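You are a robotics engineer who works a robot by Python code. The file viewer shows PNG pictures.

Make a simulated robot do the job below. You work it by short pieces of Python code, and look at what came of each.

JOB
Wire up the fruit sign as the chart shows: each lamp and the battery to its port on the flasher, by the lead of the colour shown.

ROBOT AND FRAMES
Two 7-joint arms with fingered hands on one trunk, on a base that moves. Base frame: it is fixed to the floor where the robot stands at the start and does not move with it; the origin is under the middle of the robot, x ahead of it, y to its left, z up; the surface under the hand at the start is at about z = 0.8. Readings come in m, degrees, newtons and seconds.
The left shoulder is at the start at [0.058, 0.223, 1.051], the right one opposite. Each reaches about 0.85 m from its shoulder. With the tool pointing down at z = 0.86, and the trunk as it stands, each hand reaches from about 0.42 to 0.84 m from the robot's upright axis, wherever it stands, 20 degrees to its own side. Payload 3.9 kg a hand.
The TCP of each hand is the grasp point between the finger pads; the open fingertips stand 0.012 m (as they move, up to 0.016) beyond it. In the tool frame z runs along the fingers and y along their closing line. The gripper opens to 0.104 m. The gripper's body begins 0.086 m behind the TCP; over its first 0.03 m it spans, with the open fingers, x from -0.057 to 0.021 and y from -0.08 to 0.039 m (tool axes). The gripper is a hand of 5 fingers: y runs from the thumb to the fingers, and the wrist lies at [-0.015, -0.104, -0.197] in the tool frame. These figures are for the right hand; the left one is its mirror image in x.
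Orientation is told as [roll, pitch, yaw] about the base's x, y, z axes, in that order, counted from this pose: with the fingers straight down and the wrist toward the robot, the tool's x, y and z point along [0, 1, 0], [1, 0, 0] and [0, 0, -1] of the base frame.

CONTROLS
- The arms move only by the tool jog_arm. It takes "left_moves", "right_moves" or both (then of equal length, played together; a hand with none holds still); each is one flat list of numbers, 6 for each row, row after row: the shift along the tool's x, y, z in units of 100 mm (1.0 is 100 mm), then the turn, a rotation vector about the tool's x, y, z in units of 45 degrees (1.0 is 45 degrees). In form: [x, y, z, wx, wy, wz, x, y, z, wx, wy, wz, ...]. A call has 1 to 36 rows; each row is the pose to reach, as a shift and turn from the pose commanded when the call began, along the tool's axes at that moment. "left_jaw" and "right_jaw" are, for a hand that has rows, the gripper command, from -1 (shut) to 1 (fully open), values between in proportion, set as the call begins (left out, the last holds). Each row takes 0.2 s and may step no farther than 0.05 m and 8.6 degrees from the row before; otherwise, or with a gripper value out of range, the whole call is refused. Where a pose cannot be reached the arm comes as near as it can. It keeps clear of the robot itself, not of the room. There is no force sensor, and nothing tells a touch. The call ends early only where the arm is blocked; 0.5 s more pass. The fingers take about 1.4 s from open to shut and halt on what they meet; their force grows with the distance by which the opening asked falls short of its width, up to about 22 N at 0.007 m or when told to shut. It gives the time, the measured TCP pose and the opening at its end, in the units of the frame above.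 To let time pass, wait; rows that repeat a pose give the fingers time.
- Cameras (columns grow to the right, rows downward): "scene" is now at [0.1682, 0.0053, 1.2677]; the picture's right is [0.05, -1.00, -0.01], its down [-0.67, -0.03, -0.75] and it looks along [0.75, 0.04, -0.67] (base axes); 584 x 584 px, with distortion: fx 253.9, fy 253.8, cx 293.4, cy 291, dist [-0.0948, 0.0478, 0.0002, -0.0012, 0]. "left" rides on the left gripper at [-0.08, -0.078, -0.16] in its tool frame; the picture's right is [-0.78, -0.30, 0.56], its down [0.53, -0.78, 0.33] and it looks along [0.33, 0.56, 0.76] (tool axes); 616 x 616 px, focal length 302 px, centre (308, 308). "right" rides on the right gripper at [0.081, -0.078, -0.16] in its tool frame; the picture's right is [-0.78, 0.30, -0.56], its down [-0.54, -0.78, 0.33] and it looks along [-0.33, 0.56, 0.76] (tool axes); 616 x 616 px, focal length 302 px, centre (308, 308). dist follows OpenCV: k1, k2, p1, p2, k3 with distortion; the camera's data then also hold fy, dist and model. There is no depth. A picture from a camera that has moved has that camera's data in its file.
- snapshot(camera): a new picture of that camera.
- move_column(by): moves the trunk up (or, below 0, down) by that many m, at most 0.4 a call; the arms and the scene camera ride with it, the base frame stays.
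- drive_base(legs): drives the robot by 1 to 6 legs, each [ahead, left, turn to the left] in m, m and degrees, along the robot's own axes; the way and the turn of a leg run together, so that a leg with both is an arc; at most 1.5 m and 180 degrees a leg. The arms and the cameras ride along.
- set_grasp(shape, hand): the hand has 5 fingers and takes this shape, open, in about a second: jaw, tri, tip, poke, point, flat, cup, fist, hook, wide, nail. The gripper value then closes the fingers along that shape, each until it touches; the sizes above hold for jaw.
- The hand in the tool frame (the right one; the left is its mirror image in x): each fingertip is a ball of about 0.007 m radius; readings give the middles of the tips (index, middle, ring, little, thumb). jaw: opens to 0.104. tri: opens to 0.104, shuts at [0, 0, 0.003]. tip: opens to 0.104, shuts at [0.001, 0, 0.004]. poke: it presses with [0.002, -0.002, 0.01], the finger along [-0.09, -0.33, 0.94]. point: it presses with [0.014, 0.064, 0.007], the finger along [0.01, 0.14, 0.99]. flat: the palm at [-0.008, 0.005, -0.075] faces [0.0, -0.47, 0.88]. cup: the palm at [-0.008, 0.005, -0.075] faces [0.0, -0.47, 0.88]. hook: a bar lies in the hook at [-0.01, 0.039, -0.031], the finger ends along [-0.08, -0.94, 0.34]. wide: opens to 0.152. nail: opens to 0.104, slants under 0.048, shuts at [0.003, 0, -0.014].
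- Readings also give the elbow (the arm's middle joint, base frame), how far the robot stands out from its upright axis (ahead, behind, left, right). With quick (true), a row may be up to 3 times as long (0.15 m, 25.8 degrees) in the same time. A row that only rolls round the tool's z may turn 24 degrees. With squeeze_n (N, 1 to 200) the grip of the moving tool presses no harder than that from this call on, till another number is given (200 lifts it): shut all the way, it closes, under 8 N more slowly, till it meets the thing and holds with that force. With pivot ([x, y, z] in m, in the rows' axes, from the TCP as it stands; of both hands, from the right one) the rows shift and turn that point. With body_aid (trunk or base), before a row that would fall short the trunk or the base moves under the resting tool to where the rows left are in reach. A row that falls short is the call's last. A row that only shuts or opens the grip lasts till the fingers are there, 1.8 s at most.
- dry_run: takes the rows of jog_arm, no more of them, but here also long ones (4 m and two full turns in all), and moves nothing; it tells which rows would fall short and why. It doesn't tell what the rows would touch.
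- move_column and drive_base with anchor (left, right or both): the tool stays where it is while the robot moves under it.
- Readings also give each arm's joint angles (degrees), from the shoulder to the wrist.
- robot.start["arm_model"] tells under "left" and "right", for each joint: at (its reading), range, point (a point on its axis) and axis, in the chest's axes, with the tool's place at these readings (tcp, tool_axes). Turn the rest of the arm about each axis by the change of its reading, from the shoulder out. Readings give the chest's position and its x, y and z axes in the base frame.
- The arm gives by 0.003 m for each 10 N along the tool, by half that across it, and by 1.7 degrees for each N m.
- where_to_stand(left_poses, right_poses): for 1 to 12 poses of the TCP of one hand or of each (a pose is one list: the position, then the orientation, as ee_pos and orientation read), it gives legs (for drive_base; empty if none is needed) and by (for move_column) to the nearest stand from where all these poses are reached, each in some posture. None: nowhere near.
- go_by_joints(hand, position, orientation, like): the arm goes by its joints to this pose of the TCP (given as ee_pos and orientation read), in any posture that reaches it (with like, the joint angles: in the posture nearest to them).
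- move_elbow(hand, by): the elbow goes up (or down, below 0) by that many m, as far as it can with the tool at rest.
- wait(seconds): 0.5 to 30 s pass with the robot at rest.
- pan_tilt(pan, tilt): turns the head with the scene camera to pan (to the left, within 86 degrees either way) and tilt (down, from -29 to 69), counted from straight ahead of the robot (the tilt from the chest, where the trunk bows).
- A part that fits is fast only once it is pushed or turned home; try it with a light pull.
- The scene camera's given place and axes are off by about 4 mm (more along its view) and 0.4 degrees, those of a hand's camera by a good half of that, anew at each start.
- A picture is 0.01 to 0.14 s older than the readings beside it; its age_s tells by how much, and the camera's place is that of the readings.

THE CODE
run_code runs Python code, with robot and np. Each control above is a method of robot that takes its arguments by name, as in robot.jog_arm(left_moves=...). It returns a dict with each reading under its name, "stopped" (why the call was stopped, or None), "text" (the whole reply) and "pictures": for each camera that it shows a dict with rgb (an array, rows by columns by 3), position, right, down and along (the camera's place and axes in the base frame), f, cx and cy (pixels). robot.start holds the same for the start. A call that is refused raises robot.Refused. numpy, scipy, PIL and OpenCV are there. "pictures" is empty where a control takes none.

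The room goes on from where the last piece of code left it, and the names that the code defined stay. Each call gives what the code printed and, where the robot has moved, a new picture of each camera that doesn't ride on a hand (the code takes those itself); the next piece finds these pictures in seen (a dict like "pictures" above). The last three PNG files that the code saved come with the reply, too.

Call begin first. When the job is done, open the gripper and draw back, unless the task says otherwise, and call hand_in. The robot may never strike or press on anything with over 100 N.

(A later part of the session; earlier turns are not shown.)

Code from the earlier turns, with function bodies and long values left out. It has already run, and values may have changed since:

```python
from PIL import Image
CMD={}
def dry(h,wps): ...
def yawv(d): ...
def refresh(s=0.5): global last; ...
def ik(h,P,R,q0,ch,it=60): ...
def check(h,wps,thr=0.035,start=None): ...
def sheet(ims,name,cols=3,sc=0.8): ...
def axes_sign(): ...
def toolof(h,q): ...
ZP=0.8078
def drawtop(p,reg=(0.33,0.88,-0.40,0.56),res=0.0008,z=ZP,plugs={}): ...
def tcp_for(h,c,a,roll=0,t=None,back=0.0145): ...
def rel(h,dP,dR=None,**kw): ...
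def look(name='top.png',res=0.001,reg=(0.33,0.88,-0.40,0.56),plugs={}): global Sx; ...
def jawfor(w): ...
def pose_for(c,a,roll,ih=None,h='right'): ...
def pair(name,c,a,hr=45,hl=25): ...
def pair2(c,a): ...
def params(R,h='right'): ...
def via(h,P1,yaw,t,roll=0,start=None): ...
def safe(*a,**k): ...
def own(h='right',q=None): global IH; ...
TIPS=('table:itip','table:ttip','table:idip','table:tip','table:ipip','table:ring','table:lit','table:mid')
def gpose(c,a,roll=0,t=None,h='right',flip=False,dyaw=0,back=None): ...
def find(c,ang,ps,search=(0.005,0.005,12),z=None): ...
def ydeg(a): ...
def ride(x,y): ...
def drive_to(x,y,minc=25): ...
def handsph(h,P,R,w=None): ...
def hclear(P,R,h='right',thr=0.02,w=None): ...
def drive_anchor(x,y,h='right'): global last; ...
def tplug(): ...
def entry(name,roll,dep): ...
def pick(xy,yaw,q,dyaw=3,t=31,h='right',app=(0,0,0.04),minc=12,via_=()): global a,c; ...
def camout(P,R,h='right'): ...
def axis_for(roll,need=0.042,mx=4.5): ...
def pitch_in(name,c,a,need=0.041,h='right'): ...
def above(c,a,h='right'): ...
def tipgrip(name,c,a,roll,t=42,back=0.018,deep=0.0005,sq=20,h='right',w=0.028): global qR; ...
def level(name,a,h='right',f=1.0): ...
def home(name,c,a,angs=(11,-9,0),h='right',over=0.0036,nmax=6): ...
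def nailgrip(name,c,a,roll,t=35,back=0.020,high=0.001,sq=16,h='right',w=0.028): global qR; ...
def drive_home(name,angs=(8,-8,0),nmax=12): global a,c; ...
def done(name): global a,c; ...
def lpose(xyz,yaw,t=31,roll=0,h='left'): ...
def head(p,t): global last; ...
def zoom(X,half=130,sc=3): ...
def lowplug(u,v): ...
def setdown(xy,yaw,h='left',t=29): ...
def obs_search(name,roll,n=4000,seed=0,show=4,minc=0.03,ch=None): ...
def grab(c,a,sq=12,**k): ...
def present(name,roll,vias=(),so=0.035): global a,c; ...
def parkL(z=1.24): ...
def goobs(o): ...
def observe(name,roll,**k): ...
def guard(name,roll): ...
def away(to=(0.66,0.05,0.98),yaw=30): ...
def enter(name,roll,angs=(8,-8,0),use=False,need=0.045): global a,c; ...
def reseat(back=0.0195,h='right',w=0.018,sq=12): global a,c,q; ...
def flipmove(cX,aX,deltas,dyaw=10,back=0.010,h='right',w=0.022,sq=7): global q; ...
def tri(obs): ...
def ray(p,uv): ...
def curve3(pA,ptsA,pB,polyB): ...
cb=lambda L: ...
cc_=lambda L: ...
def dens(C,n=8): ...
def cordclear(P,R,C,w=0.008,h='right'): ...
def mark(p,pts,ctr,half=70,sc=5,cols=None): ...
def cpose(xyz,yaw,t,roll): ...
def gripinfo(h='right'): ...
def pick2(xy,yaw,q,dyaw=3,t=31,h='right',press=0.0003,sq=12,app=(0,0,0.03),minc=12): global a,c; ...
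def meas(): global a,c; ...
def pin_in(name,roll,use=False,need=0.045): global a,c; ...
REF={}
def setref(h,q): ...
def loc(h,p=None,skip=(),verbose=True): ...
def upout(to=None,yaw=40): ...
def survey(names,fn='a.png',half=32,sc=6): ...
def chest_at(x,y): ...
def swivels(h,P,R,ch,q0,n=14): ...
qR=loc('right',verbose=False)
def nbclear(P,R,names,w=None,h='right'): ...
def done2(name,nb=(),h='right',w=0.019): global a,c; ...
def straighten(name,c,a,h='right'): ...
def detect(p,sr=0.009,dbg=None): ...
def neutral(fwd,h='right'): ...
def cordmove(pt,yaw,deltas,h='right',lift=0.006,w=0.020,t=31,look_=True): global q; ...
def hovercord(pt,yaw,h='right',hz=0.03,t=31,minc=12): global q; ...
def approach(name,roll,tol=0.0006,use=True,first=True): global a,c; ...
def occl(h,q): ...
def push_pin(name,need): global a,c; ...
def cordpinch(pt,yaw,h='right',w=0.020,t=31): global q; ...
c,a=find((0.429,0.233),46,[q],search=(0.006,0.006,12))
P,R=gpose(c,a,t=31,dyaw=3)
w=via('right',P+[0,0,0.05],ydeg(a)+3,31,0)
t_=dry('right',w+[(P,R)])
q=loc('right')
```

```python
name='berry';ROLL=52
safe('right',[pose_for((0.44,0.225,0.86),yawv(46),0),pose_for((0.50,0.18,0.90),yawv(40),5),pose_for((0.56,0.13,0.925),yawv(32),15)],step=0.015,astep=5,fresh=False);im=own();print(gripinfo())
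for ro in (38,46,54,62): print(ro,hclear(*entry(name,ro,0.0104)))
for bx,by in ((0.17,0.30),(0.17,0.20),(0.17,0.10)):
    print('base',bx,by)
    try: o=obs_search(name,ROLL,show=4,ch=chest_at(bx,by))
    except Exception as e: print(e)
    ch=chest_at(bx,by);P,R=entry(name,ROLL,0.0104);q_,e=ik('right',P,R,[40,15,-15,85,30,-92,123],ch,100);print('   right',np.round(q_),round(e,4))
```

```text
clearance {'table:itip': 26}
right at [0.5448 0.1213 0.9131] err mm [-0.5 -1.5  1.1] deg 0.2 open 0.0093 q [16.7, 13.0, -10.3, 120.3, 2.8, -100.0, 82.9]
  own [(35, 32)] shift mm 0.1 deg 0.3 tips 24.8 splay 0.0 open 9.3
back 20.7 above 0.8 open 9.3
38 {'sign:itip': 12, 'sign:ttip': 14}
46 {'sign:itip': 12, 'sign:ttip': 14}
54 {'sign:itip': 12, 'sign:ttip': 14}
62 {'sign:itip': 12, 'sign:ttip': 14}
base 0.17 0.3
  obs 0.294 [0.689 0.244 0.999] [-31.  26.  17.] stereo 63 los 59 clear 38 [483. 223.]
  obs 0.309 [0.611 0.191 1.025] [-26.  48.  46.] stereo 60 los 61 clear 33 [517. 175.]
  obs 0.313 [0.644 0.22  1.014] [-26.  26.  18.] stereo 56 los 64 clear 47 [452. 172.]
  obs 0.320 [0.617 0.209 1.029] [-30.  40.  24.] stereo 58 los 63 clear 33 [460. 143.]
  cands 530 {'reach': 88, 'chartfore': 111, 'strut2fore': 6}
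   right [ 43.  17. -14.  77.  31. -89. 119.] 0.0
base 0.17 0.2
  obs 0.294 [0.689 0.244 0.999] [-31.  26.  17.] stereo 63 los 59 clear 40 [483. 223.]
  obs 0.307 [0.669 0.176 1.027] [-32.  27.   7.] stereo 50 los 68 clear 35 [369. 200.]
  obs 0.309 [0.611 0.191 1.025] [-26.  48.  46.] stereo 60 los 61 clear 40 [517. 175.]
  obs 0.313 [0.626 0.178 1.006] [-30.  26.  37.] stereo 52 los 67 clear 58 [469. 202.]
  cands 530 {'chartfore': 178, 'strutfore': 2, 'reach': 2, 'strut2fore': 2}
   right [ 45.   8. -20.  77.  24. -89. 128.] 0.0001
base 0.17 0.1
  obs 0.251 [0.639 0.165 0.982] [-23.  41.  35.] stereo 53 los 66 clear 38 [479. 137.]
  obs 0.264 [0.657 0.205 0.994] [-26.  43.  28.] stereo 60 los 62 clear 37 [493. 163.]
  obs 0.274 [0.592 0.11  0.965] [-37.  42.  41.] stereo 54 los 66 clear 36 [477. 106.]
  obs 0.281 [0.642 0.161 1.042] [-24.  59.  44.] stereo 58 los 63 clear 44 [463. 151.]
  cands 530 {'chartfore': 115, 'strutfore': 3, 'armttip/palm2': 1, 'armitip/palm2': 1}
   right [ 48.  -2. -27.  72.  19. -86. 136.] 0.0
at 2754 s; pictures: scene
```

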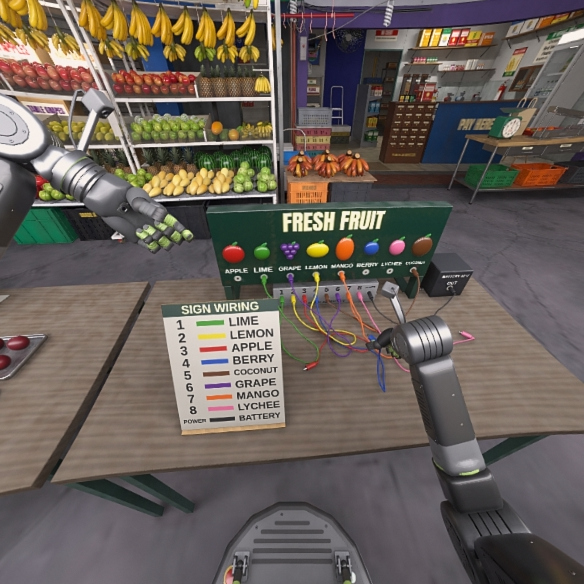

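```python
safe('right',[pose_for((0.62,0.10,0.94),yawv(25),28),pose_for((0.68,0.08,0.95),yawv(15),42)],step=0.015,astep=5,fresh=False)
print(ride(0.17,0.11))
drive_anchor(0.17,0.11)
ROLL=58
observe(name,ROLL);REF.clear()
present(name,ROLL,[pose_for((0.74,0.077,0.945),yawv(8),ROLL)]);print(gripinfo())
qO=loc('left');setref('left',qO)
Image.fromarray(np.hstack([qR['rgb'],qO['rgb']])).save('c.png')
```

```text
right at [0.6625 0.0823 0.9392] err mm [ 0.1 -0.6 -0. ] deg 0.2 open 0.0094 q [39.1, 12.8, -0.4, 87.2, 20.4, -101.1, 96.5]
{}
base [0.1705, 0.1123, -0.6] None {} {} [28.1, -6.4, -20.9, 107.6, 2.2, -109.9, 117.1]
  obs 0.245 [0.639 0.165 0.982] [-23.  41.  35.] stereo 59 los 66 clear 36 [479. 137.]
  obs 0.258 [0.657 0.205 0.994] [-26.  43.  28.] stereo 66 los 62 clear 36 [493. 163.]
  obs 0.263 [0.603 0.128 0.987] [-31.  43.  25.] stereo 55 los 69 clear 31 [408.  72.]
  obs 0.268 [0.592 0.11  0.965] [-37.  42.  41.] stereo 60 los 66 clear 33 [477. 106.]
  obs 0.275 [0.642 0.161 1.042] [-24.  59.  44.] stereo 64 los 63 clear 41 [463. 151.]
  obs 0.276 [0.642 0.15  1.022] [-40.  56.  41.] stereo 67 los 60 clear 33 [449. 189.]
  cands 547 {'chartfore': 114, 'strutfore': 4, 'armttip/palm2': 1, 'armtip/wrist': 1}
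  clearance {'chart:fore': 30}
{'chart:fore': 40, 'arm:ttip/tip': 45}
right at [0.7648 0.0864 0.9298] err mm [ 0.1 -1.7  0.1] deg 0.3 open 0.0091 q [40.5, 2.1, -22.9, 84.5, 24.0, -90.6, 135.8]
  own [(35, 31)] shift mm 0.7 deg 3.5 tips 22.9 splay 1.7 open 9.1
  stereo [(34, 32), (15, 15)] (2, 2) moved [-0.  -0.2  0.3] deg 1.1 t 31.4 [ 0.0199 -0.0028 -0.0026] tips 22.9 splay 1.7 open 9.1
tip: gap 25.7 right 0.1 up 3.6 mm; axis right -2.4 up 2.8 deg
back 21.5 above 1.8 open 9.1
  loc left 2 of 2 [-0.1  0.6 -0.5] [-0.01 -0.    0.06]
  ref left 108
at 2768 s; pictures: scene, b.png, c.png
```

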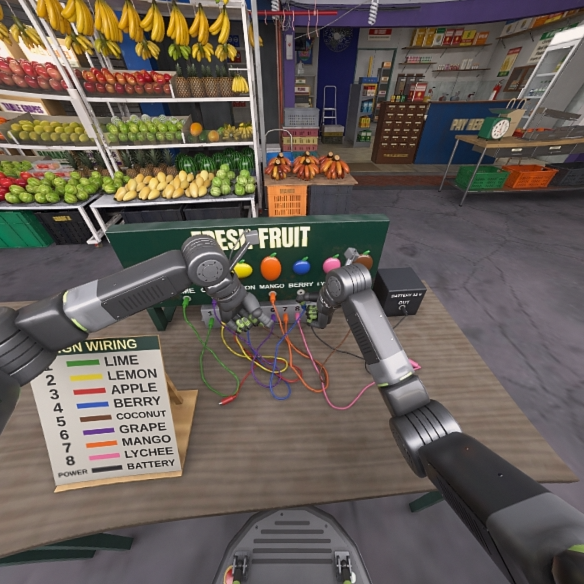

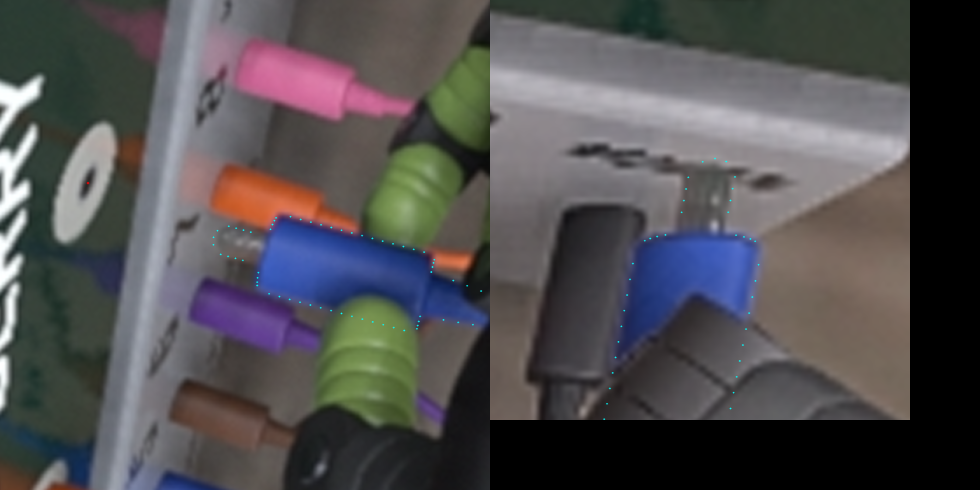

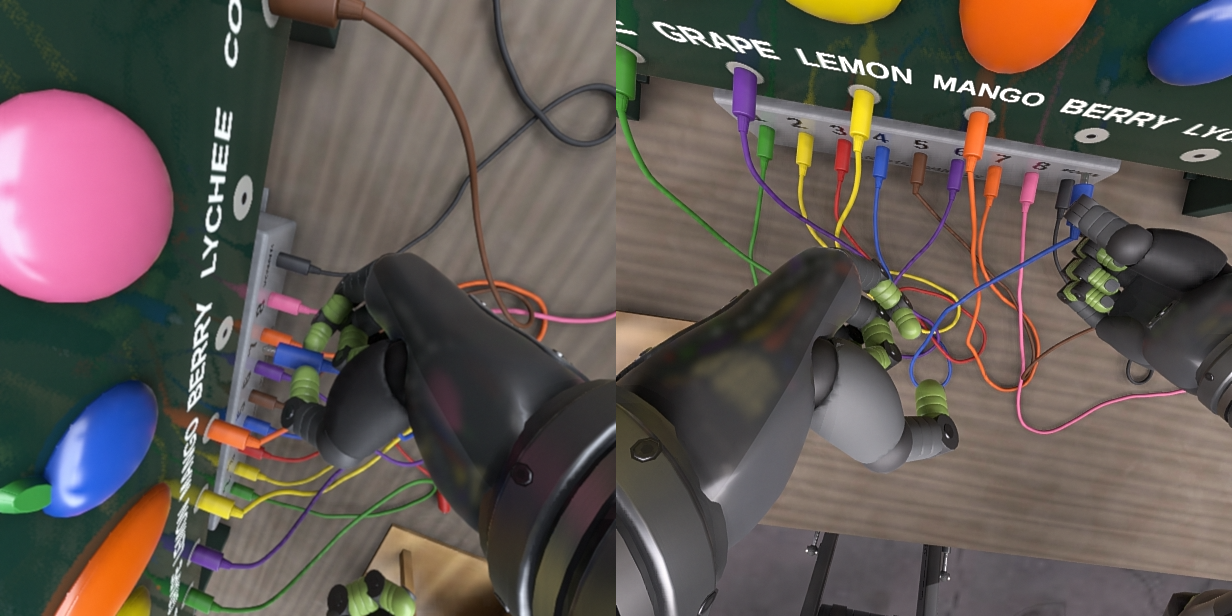

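```python
for ro in (60,66,72,78): print(ro,hclear(*entry(name,ro,0.0104)),nbclear(*entry(name,ro,0.0104),('p9','p8','mango','coconut')))
ROLL=66
present(name,ROLL,so=0.03);print(gripinfo())
guard(name,ROLL)
ok=approach(name,ROLL);sheet(pair(name,c,a,40,22),'a.png',2,0.8);print(ok)
```

```text
60 {'sign:tip': 13, 'sign:itip': 13, 'lamps:tmcp': 19} {'p9': ('ipip', 46), 'p8': ('idip', 55), 'mango': ('ttip+', 60), 'coconut': ('imcp', 83)}
66 {'sign:tip': 13, 'sign:itip': 13} {'p9': ('ipip', 41), 'p8': ('idip', 52), 'mango': ('ttip+', 63), 'coconut': ('imcp', 83)}
72 {'sign:tip': 13, 'sign:itip': 13, 'lamps:cam': 15} {'p9': ('ipip', 37), 'p8': ('idip+', 49), 'mango': ('ttip+', 65), 'coconut': ('imcp', 85)}
78 {'sign:tip': 13, 'sign:itip': 13, 'lamps:cam': 8} {'p9': ('ipip', 33), 'p8': ('idip+', 45), 'mango': ('ttip', 66), 'coconut': ('palm2', 80)}
right at [0.7695 0.0901 0.9313] err mm [-0.6  0.9  0.2] deg 0.3 open 0.0091 q [41.4, 3.1, -21.6, 81.7, 31.4, -88.2, 139.2]
  own [(34, 33)] shift mm 0.1 deg 0.1 tips 22.9 splay 1.7 open 9.1
  stereo [(35, 34), (28, 23)] (2, 206) moved [0.1 0.1 0. ] deg 0.6 t 31.1 [ 0.0199 -0.0028 -0.0025] tips 22.9 splay 1.7 open 9.1
tip: gap 20.3 right -0.9 up 3.2 mm; axis right -0.2 up 0.6 deg
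back 21.5 above 2.0 open 9.1
  entry clearance {'sign:tip': 20}
  stereo [(34, 31), (32, 25)] (2, 204) moved [ 0.3 -0.6 -0.6] deg 2.7 t 31.2 [ 0.0204 -0.002  -0.0026] tips 23.7 splay -0.3 open 9.1
   tip: gap 7.8 right 1.2 up -2.8 mm; axis right 3.6 up -1.2 deg back 20.9 above 2.1 open 9.1
  stereo [(35, 33), (30, 23)] (2, 205) moved [ 0.1  0.1 -0.2] deg 0.3 t 31.2 [ 0.0204 -0.0019 -0.0024] tips 23.7 splay -0.3 open 9.1
   tip: gap 4.0 right 0.7 up 0.6 mm; axis right 1.6 up 0.4 deg back 21.0 above 2.3 open 9.1
  stereo [(35, 34), (32, 28)] (2, 201) moved [ 0.  -0.  -0.1] deg 0.2 t 31.2 [ 0.0204 -0.0017 -0.0024] tips 23.7 splay -0.3 open 9.1
   tip: gap 2.9 right -0.3 up -0.0 mm; axis right 1.8 up 0.2 deg back 21.1 above 2.3 open 9.1
True
at 2773 s; pictures: scene, b.png, a.png
```

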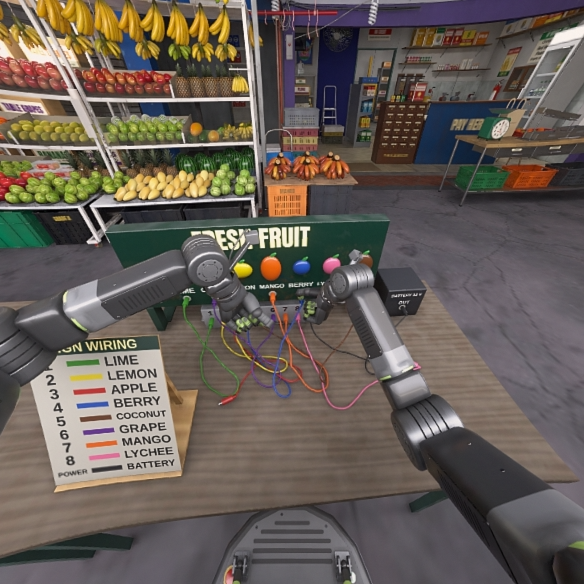

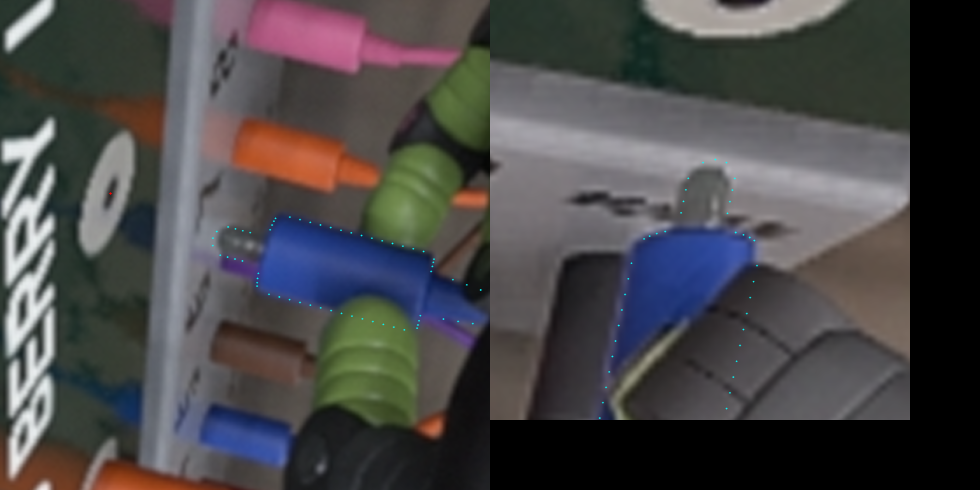

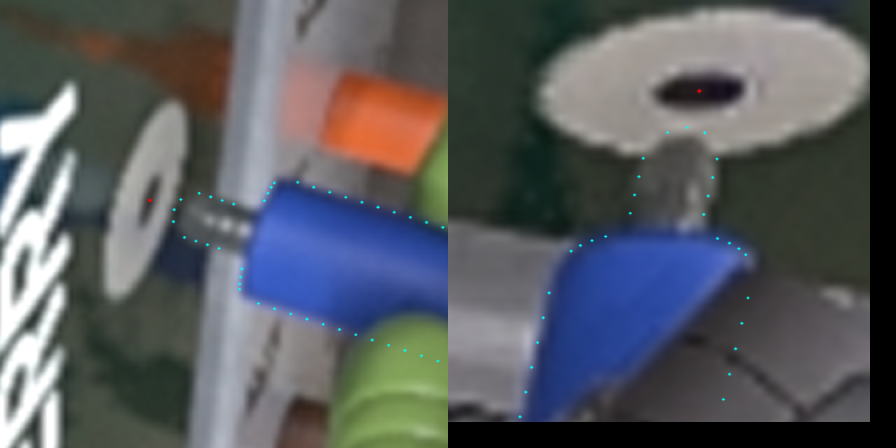

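```python
push_pin(name,0.041)
rel('right',[0,0,0],squeeze_n=11,quiet=True)
drive_home(name,(6,-8,0));print(hclear(*toolof('right',qR)))
sheet(pair2(c,a),'a.png',2,0.8)
```

```text
stereo [(34, 34), (31, 30)] (1, 204) moved [-0.4 -0.2  0.5] deg 0.8 t 31.7 [ 0.0202 -0.0022 -0.0029] tips 22.1 splay -0.1 open 9.1
tip: gap -1.7 right 0.2 up -0.2 mm; axis right 1.0 up 0.6 deg cmd-actual mm: fwd 0.7 up -0.2 side -0.9 | N fwd 4 up 0 side -6 back 20.9 above 2.0 open 9.1
   pitch_in: shift 0.5, +0.9 deg
   depth 1.6 axis r 1.0 u -0.2 [(34, 33), (31, 31)] grip back 21.3 above 2.9 tips 22.1 splay -0.1 open 9.1 cmd-actual mm: fwd 1.1 up -0.6 side 0.4 
   depth 3.5 axis r 0.4 u 1.0 [(34, 34), (21, 18)] grip back 20.7 above 0.9 tips 23.2 splay 2.2 open 8.7 cmd-actual mm: fwd 0.3 up 1.0 side -2.0 
   depth 4.1 axis r -1.7 u -2.2 [(35, 35), (32, 30)] grip back 20.7 above 2.7 tips 24.4 splay 0.1 open 9.0 cmd-actual mm: fwd 1.9 up -1.5 side -0.0 
   depth 5.4 axis r -0.2 u -1.7 [(33, 33), (32, 31)] grip back 19.1 above 1.8 tips 22.1 splay 0.5 open 8.9 cmd-actual mm: fwd 1.8 up -0.8 side -0.2 
   depth 6.0 axis r 0.7 u -1.3 [(35, 33), (32, 29)] grip back 17.9 above 1.8 tips 21.5 splay 0.2 open 9.0 cmd-actual mm: fwd 1.6 up -0.8 side -0.2 
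   depth 6.9 axis r -1.0 u -1.0 [(33, 26), (32, 31)] grip back 18.0 above 1.1 tips 21.7 splay 1.9 open 8.9 cmd-actual mm: fwd 0.9 up -0.1 side -1.3 
   depth 7.9 axis r -0.0 u -0.3 [(34, 32), (32, 31)] grip back 17.5 above 2.1 tips 21.7 splay 1.9 open 8.7 cmd-actual mm: fwd 1.6 up -0.5 side -0.3 
   depth 9.3 axis r 0.7 u 0.2 [(32, 32), (33, 31)] grip back 17.1 above 2.4 tips 21.7 splay 1.9 open 8.7 cmd-actual mm: fwd 1.3 up -0.4 side -0.2 
   depth 10.4 axis r -0.4 u 0.4 [(30, 29), (33, 29)] grip back 16.7 above 2.2 tips 21.7 splay 1.9 open 8.8 cmd-actual mm: fwd 1.4 up -0.7 side -0.6 
   depth 10.3 axis r -0.3 u -0.4 [(30, 28), (33, 30)] grip back 16.2 above 2.3 tips 24.0 splay 1.6 open 8.0 cmd-actual mm: fwd 1.7 up -1.6 side 0.4 
{'sign:itip': 7, 'sign:ttip': 8, 'lamps:tmcp': 18, 'flasher:idip': 17}
at 2810 s; pictures: scene, b.png, a.png
```

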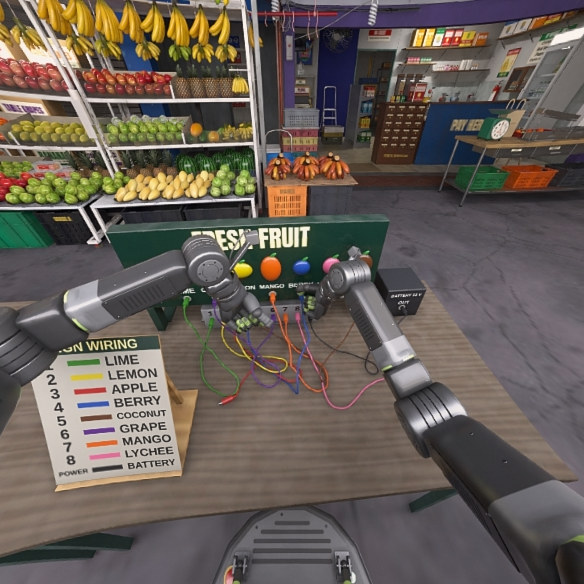

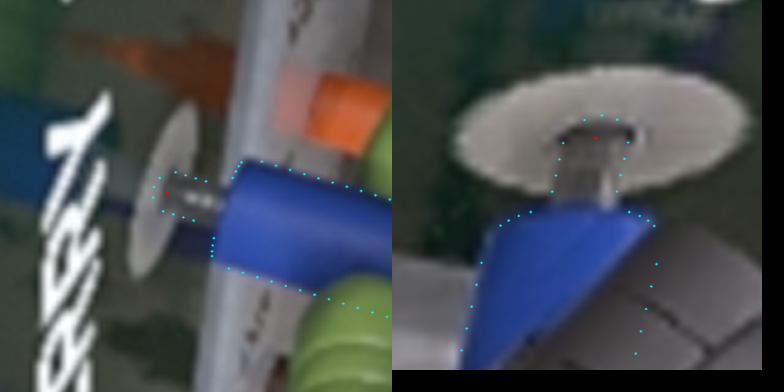

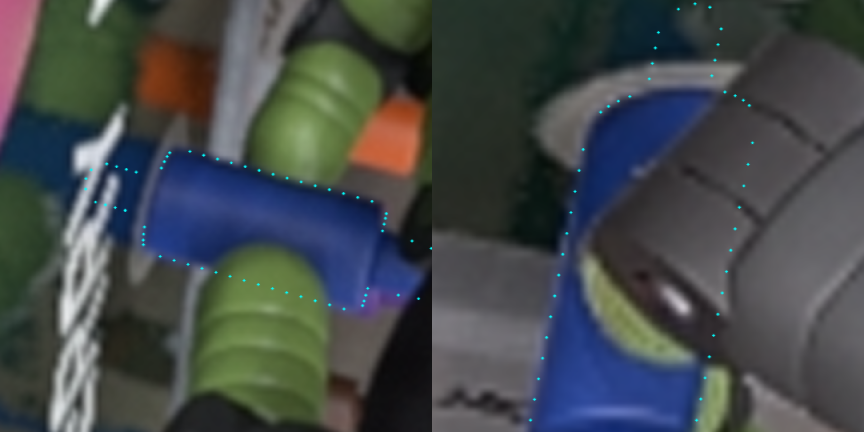

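```python
import inspect
done2(name,('mango',))
P,R=CMD['right'];n,r,u=axes_sign()
safe('right',[(P-n*0.02+u*0.01+r*0.01,R),(P-n*0.05+u*0.025+r*0.04,R)],fresh=False,step=0.012,minc=3,jaw=jawfor(0.028))
look()
```

```text
  way out 0 20
   depth 10.2 axis r 1.0 u 0.0 [(34, 34), (50, 47)] grip back 30.5 above 21.7 tips 35.6 splay -0.9 open 20.9 cmd-actual mm: fwd -0.4 up 0.6 side -0.7 
  clearance {'sign:itip': 33, 'lamps:tip': 28, 'in_berry:ttip': 20}
right at [0.7456 0.0278 0.9641] err mm [0.6 0.  1.1] deg 0.3 open 0.0288 q [38.5, 13.3, -20.6, 95.0, 37.9, -91.7, 142.8]
at 2816 s; pictures: scene, a.png, top.png
```

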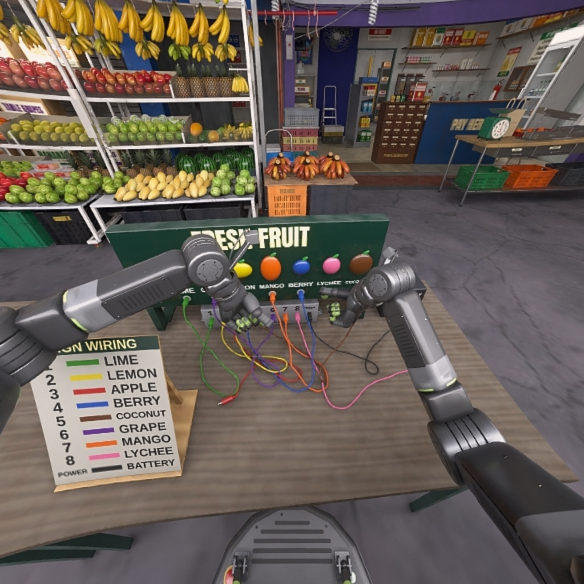

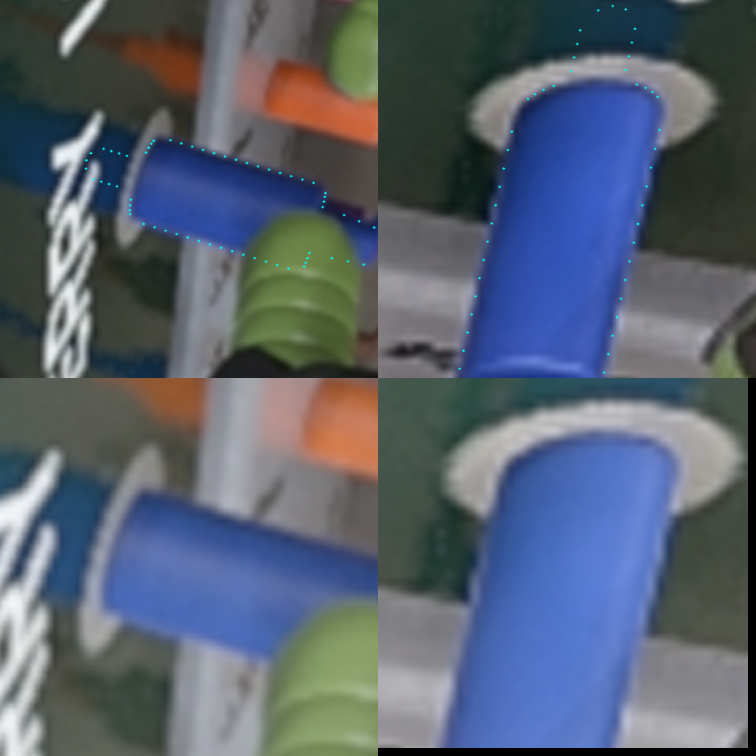

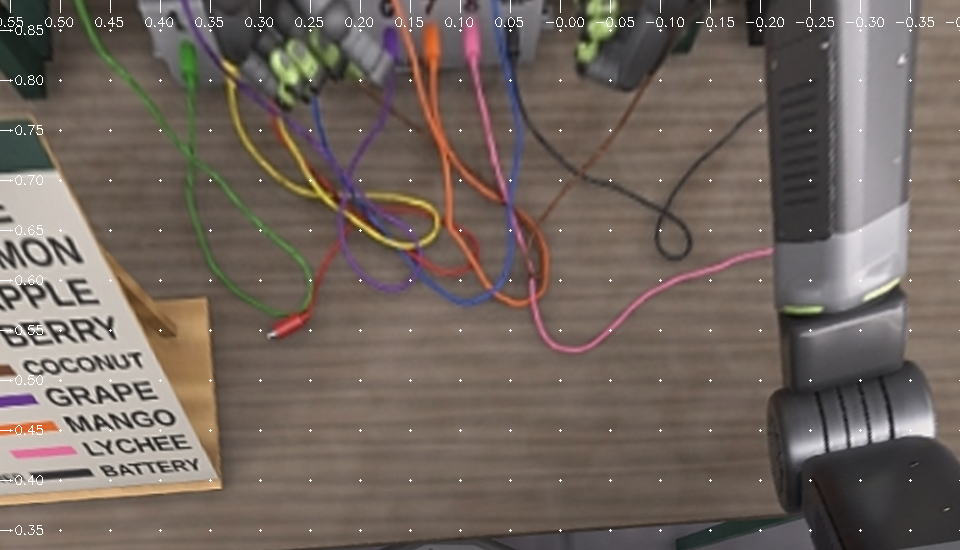

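```python
import types
fs=[k for k,v in globals().items() if isinstance(v,types.FunctionType)]
print(len(fs),fs)
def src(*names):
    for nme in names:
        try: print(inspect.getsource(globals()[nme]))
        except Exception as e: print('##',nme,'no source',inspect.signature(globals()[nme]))
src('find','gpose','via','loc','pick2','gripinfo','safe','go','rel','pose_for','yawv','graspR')
```

```text
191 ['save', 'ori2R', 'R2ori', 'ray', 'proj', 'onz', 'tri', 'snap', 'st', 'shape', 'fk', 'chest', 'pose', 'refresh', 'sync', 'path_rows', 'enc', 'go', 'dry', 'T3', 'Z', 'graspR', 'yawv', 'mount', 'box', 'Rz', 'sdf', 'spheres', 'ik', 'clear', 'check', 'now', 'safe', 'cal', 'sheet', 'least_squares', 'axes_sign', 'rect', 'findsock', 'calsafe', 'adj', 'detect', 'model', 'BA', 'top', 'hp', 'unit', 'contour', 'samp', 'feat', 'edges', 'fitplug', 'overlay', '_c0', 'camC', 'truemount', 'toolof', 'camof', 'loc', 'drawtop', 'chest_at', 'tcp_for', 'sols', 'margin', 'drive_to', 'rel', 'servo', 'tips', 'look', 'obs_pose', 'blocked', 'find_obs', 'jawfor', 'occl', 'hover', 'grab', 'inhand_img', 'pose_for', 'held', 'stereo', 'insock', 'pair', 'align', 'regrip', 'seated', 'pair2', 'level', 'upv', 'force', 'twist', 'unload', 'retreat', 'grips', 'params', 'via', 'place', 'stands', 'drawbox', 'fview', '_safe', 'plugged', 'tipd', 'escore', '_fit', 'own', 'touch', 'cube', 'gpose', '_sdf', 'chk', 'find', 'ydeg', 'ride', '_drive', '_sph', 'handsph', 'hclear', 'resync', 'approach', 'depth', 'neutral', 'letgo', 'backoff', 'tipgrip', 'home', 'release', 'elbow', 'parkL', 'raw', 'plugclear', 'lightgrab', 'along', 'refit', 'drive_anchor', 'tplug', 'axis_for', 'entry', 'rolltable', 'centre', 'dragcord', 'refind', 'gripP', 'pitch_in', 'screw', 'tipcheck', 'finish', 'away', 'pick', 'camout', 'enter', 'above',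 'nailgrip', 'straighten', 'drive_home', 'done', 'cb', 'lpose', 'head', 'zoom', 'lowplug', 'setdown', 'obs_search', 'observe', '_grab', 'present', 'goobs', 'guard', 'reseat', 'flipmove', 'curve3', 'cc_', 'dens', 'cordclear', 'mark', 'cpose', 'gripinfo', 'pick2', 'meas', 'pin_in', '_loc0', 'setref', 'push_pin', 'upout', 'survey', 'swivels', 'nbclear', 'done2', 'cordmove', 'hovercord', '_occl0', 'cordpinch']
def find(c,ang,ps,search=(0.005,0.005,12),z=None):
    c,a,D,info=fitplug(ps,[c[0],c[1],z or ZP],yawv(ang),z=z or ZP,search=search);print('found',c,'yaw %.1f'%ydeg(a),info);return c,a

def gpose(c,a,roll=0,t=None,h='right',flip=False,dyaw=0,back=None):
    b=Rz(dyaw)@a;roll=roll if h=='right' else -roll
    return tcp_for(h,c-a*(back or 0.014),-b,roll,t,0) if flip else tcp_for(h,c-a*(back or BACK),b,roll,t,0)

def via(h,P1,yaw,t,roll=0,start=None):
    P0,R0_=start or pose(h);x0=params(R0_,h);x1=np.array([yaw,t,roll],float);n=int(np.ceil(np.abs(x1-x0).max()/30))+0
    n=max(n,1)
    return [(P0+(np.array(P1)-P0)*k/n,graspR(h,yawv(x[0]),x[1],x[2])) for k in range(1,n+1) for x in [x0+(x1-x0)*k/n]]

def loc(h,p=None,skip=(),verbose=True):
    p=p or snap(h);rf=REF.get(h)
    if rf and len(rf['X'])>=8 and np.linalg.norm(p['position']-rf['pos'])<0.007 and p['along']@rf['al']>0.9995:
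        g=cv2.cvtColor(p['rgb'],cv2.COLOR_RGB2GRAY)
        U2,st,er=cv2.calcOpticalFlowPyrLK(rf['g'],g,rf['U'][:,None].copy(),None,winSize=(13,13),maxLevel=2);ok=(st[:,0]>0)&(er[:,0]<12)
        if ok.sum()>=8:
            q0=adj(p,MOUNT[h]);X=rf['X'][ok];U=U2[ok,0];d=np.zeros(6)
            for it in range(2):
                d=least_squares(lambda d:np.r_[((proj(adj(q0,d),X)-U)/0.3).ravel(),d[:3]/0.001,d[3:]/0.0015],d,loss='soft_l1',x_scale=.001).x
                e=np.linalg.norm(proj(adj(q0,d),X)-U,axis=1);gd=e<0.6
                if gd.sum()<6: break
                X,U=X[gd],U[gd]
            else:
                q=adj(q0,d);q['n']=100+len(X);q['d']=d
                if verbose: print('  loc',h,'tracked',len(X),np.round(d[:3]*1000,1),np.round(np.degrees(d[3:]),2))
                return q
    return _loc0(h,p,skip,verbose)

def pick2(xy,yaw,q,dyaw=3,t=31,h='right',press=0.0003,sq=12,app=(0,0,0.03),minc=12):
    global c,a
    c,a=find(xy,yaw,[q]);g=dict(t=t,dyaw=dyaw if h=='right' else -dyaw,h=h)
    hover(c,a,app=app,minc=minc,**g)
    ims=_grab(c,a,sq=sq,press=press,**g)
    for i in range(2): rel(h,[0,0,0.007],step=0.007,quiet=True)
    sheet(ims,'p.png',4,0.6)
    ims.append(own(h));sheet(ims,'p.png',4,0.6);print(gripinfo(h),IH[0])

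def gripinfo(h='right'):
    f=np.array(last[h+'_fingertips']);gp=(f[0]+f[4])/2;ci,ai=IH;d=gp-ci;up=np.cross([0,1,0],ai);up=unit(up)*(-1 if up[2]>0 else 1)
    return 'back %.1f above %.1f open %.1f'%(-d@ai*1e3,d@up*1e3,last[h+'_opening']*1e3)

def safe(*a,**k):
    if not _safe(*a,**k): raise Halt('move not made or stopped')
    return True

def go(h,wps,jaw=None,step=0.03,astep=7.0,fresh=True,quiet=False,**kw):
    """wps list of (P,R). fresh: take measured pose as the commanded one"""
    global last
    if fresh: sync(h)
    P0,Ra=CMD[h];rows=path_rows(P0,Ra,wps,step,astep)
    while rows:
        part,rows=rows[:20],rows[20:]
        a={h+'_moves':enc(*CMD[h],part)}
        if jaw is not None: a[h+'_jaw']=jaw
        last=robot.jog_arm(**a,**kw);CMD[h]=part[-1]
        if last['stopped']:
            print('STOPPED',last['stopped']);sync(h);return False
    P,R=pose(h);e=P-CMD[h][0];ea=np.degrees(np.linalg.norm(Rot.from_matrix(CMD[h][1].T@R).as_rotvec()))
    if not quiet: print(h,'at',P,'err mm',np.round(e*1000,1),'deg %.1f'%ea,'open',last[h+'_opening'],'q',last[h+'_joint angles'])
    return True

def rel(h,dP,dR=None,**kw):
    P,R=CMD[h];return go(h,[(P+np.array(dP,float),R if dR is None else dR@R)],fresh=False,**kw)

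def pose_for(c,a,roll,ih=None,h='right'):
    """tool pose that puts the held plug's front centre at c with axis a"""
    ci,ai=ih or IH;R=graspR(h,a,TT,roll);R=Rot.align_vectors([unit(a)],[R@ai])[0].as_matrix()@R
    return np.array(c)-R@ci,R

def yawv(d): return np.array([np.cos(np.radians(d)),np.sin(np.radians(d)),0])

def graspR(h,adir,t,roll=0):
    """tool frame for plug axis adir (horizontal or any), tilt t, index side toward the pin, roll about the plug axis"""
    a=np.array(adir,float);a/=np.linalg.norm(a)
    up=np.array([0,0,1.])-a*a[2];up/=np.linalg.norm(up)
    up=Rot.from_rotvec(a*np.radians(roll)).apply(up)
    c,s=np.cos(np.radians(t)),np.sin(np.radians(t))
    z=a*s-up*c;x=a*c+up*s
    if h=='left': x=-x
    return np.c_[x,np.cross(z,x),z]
at 2816 s; pictures: none, as the robot has not moved
```

```python
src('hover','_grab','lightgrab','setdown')
P,R=CMD['right'];print(params(R))
safe('right',[(P+[-0.05,-0.02,0.03],R)]+via('right',[0.64,-0.235,0.89],50,31,0,start=(P+[-0.05,-0.02,0.03],R)),jaw=jawfor(0.028),step=0.025)
refresh(.5);q=loc('right')
Image.fromarray(drawtop(q,(0.50,0.80,-0.36,0.02),res=0.0005,z=0.805)).save('a.png');look()
```

```text
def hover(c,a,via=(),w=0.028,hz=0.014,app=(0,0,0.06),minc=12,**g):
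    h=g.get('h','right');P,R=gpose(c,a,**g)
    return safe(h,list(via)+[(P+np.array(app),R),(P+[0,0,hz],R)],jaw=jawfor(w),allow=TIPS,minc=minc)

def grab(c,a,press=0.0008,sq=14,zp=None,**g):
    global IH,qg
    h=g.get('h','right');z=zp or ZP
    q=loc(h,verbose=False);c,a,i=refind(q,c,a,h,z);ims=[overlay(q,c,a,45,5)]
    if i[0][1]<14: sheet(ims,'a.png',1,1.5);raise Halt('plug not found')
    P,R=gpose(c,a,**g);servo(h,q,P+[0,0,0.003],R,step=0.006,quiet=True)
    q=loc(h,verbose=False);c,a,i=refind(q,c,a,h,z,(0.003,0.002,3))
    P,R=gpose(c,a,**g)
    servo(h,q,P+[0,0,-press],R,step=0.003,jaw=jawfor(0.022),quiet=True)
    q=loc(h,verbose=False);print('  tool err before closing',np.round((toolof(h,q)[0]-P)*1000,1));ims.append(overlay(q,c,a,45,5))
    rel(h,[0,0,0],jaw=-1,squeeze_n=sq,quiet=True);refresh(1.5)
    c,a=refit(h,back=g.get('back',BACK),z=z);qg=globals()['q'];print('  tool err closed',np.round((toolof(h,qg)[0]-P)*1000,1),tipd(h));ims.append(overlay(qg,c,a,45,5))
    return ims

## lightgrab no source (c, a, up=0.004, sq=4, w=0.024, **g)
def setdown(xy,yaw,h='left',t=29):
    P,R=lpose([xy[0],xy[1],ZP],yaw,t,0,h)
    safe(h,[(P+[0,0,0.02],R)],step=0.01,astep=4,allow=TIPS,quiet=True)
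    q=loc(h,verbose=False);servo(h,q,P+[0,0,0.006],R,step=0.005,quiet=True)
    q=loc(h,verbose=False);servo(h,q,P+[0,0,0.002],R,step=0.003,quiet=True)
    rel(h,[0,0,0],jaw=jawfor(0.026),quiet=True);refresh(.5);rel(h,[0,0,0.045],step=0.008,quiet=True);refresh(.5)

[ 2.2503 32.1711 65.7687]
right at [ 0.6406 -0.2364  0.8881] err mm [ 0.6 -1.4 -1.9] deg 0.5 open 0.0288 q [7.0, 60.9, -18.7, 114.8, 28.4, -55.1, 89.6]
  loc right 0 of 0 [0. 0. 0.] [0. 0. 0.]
at 2821 s; pictures: scene, a.png, top.png
```

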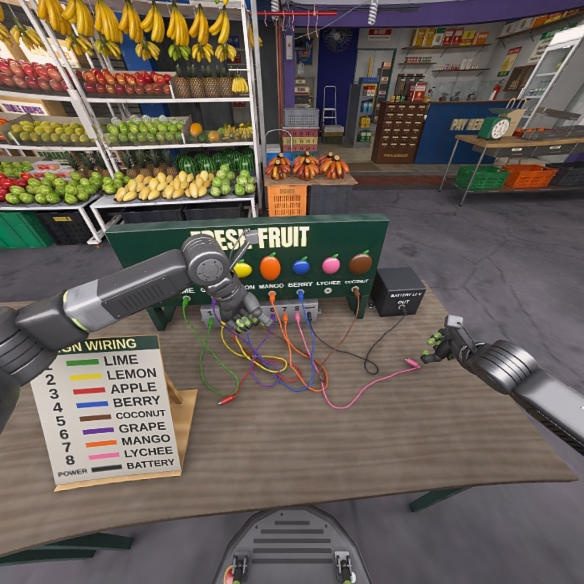

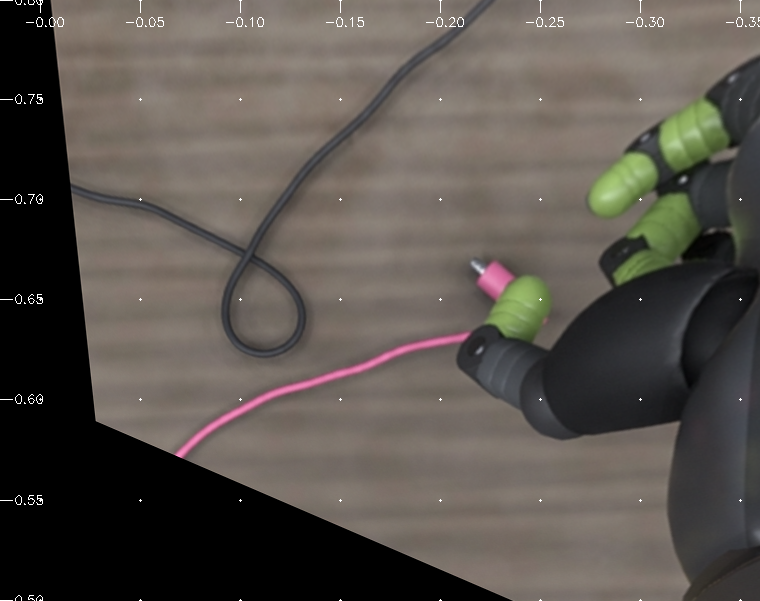

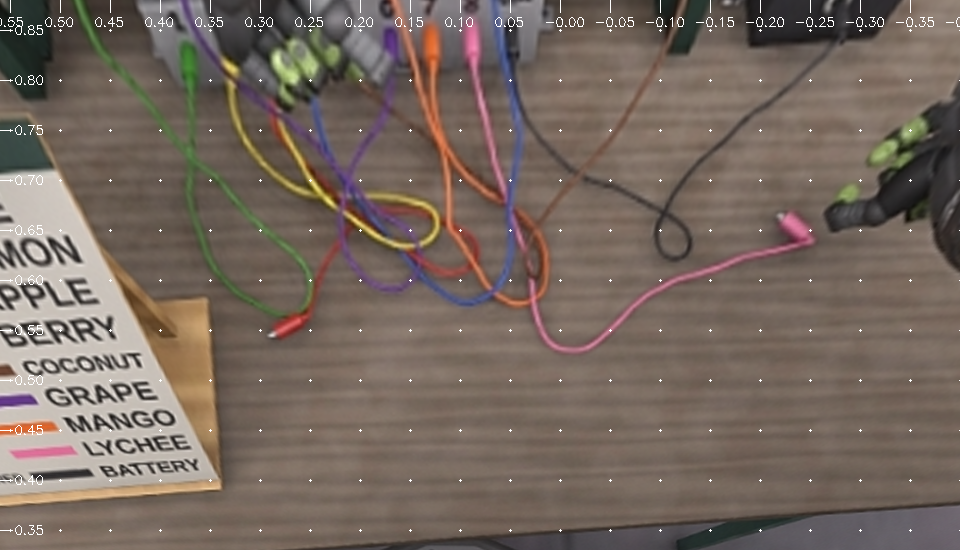

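```python
hovercord((0.612,-0.145),108)
```

```text
clearance {'table:itip': 28}
right at [ 0.6105 -0.1413  0.8248] err mm [ 0.1 -1.3  1.1] deg 0.1 open 0.0237 q [22.6, 57.0, -37.1, 94.2, 90.1, -43.9, -0.9]
at 2825 s; pictures: scene, a.png
```

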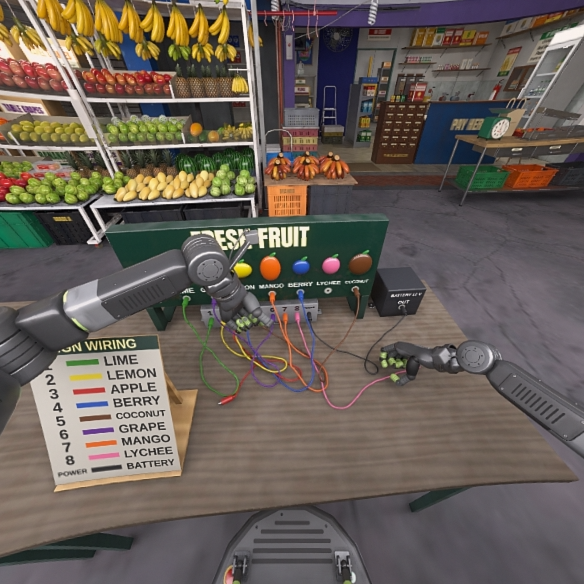

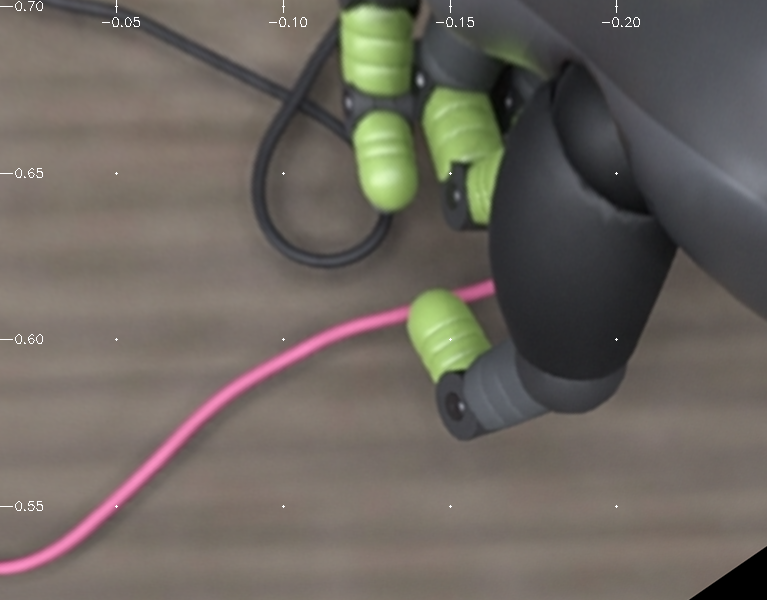

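```python
for t in (25,31,36):
    P,R=tcp_for('right',np.array([0.616,-0.163,ZP]),yawv(107),0,t,0);X,r_,n_=handsph('right',P,R,0.01)
    print(t,[(n_[i],np.round(X[i,:2],3).tolist(),round((X[i,2]-r_[i]-0.801)*1000)) for i in range(len(X)) if X[i,2]-r_[i]-0.801<0.025])
hovercord((0.616,-0.163),107,hz=0.02)
cordmove((0.616,-0.163),107,[(-0.02,-0.008,12),(-0.02,-0.017,12),(-0.01,-0.02,10)])
Image.fromarray(drawtop(q,(0.50,0.80,-0.36,0.02),res=0.0005,z=0.805)).save('a.png');look()
```

```text
25 [('itip', [0.625, -0.16], -2), ('idip', [0.646, -0.156], 4), ('ipip', [0.663, -0.158], 20), ('ttip', [0.607, -0.167], -1), ('tip', [0.582, -0.177], 2), ('mid', [0.641, -0.175], 3), ('ring', [0.641, -0.193], 2), ('lit', [0.641, -0.212], 5), ('palm', [0.64, -0.206], 21)]
31 [('itip', [0.625, -0.16], -2), ('idip', [0.647, -0.157], 3), ('ipip', [0.663, -0.16], 19), ('ttip', [0.607, -0.167], -1), ('tip', [0.582, -0.178], 2), ('mid', [0.641, -0.176], 0), ('ring', [0.641, -0.194], -2), ('lit', [0.642, -0.212], -1), ('palm', [0.641, -0.211], 16)]
36 [('itip', [0.625, -0.159], -2), ('idip', [0.647, -0.157], 3), ('ipip', [0.664, -0.162], 17), ('ttip', [0.607, -0.167], -2), ('tip', [0.582, -0.178], 1), ('mid', [0.641, -0.176], -1), ('ring', [0.641, -0.194], -5), ('lit', [0.642, -0.212], -6), ('palm', [0.642, -0.214], 11)]
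  clearance {'table:itip': 18}
right at [ 0.6156 -0.157   0.812 ] err mm [ 1.1  1.  -1.7] deg 0.2 open 0.0237 q [22.2, 56.6, -37.0, 90.5, 92.8, -43.4, -4.8]
at 2841 s; pictures: scene, p.png, a.png, top.png
```

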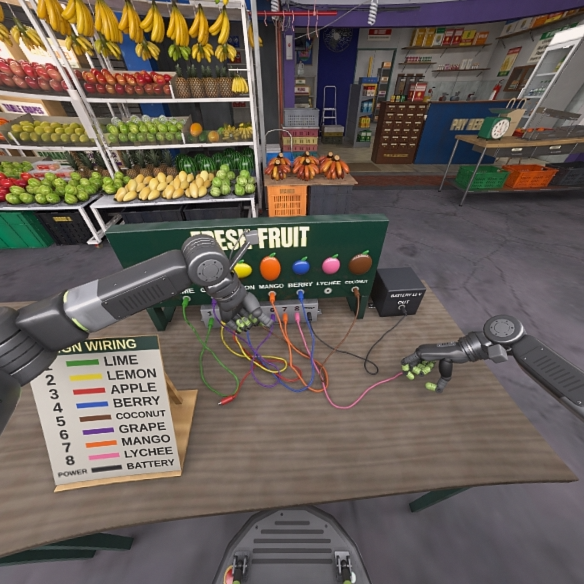

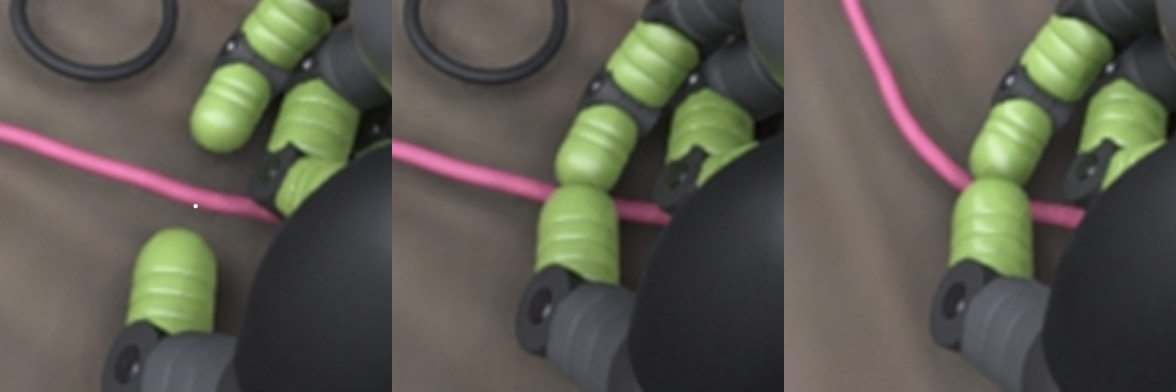

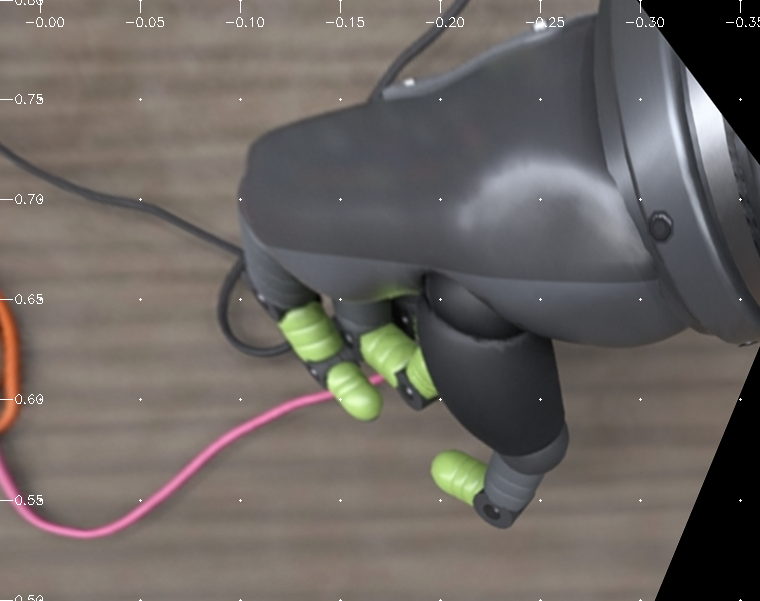

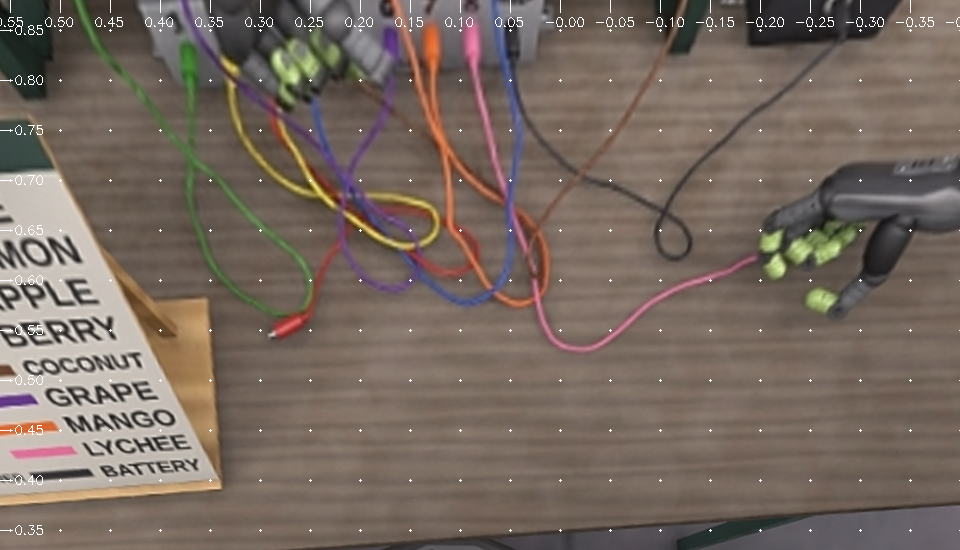

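```python
safe('right',via('right',[0.62,-0.27,0.87],45,31,0),jaw=jawfor(0.028),step=0.025)
refresh(.5);q=loc('right')
Image.fromarray(drawtop(q,(0.55,0.74,-0.32,-0.08),res=0.0003,z=0.805)).save('a.png')
```

```text
right at [ 0.6199 -0.27    0.8691] err mm [-0.1  0.  -0.9] deg 0.1 open 0.0283 q [-0.1, 67.6, -18.7, 115.6, 23.0, -51.0, 101.6]
  loc right 0 of 0 [0. 0. 0.] [0. 0. 0.]
at 2845 s; pictures: scene, a.png
```

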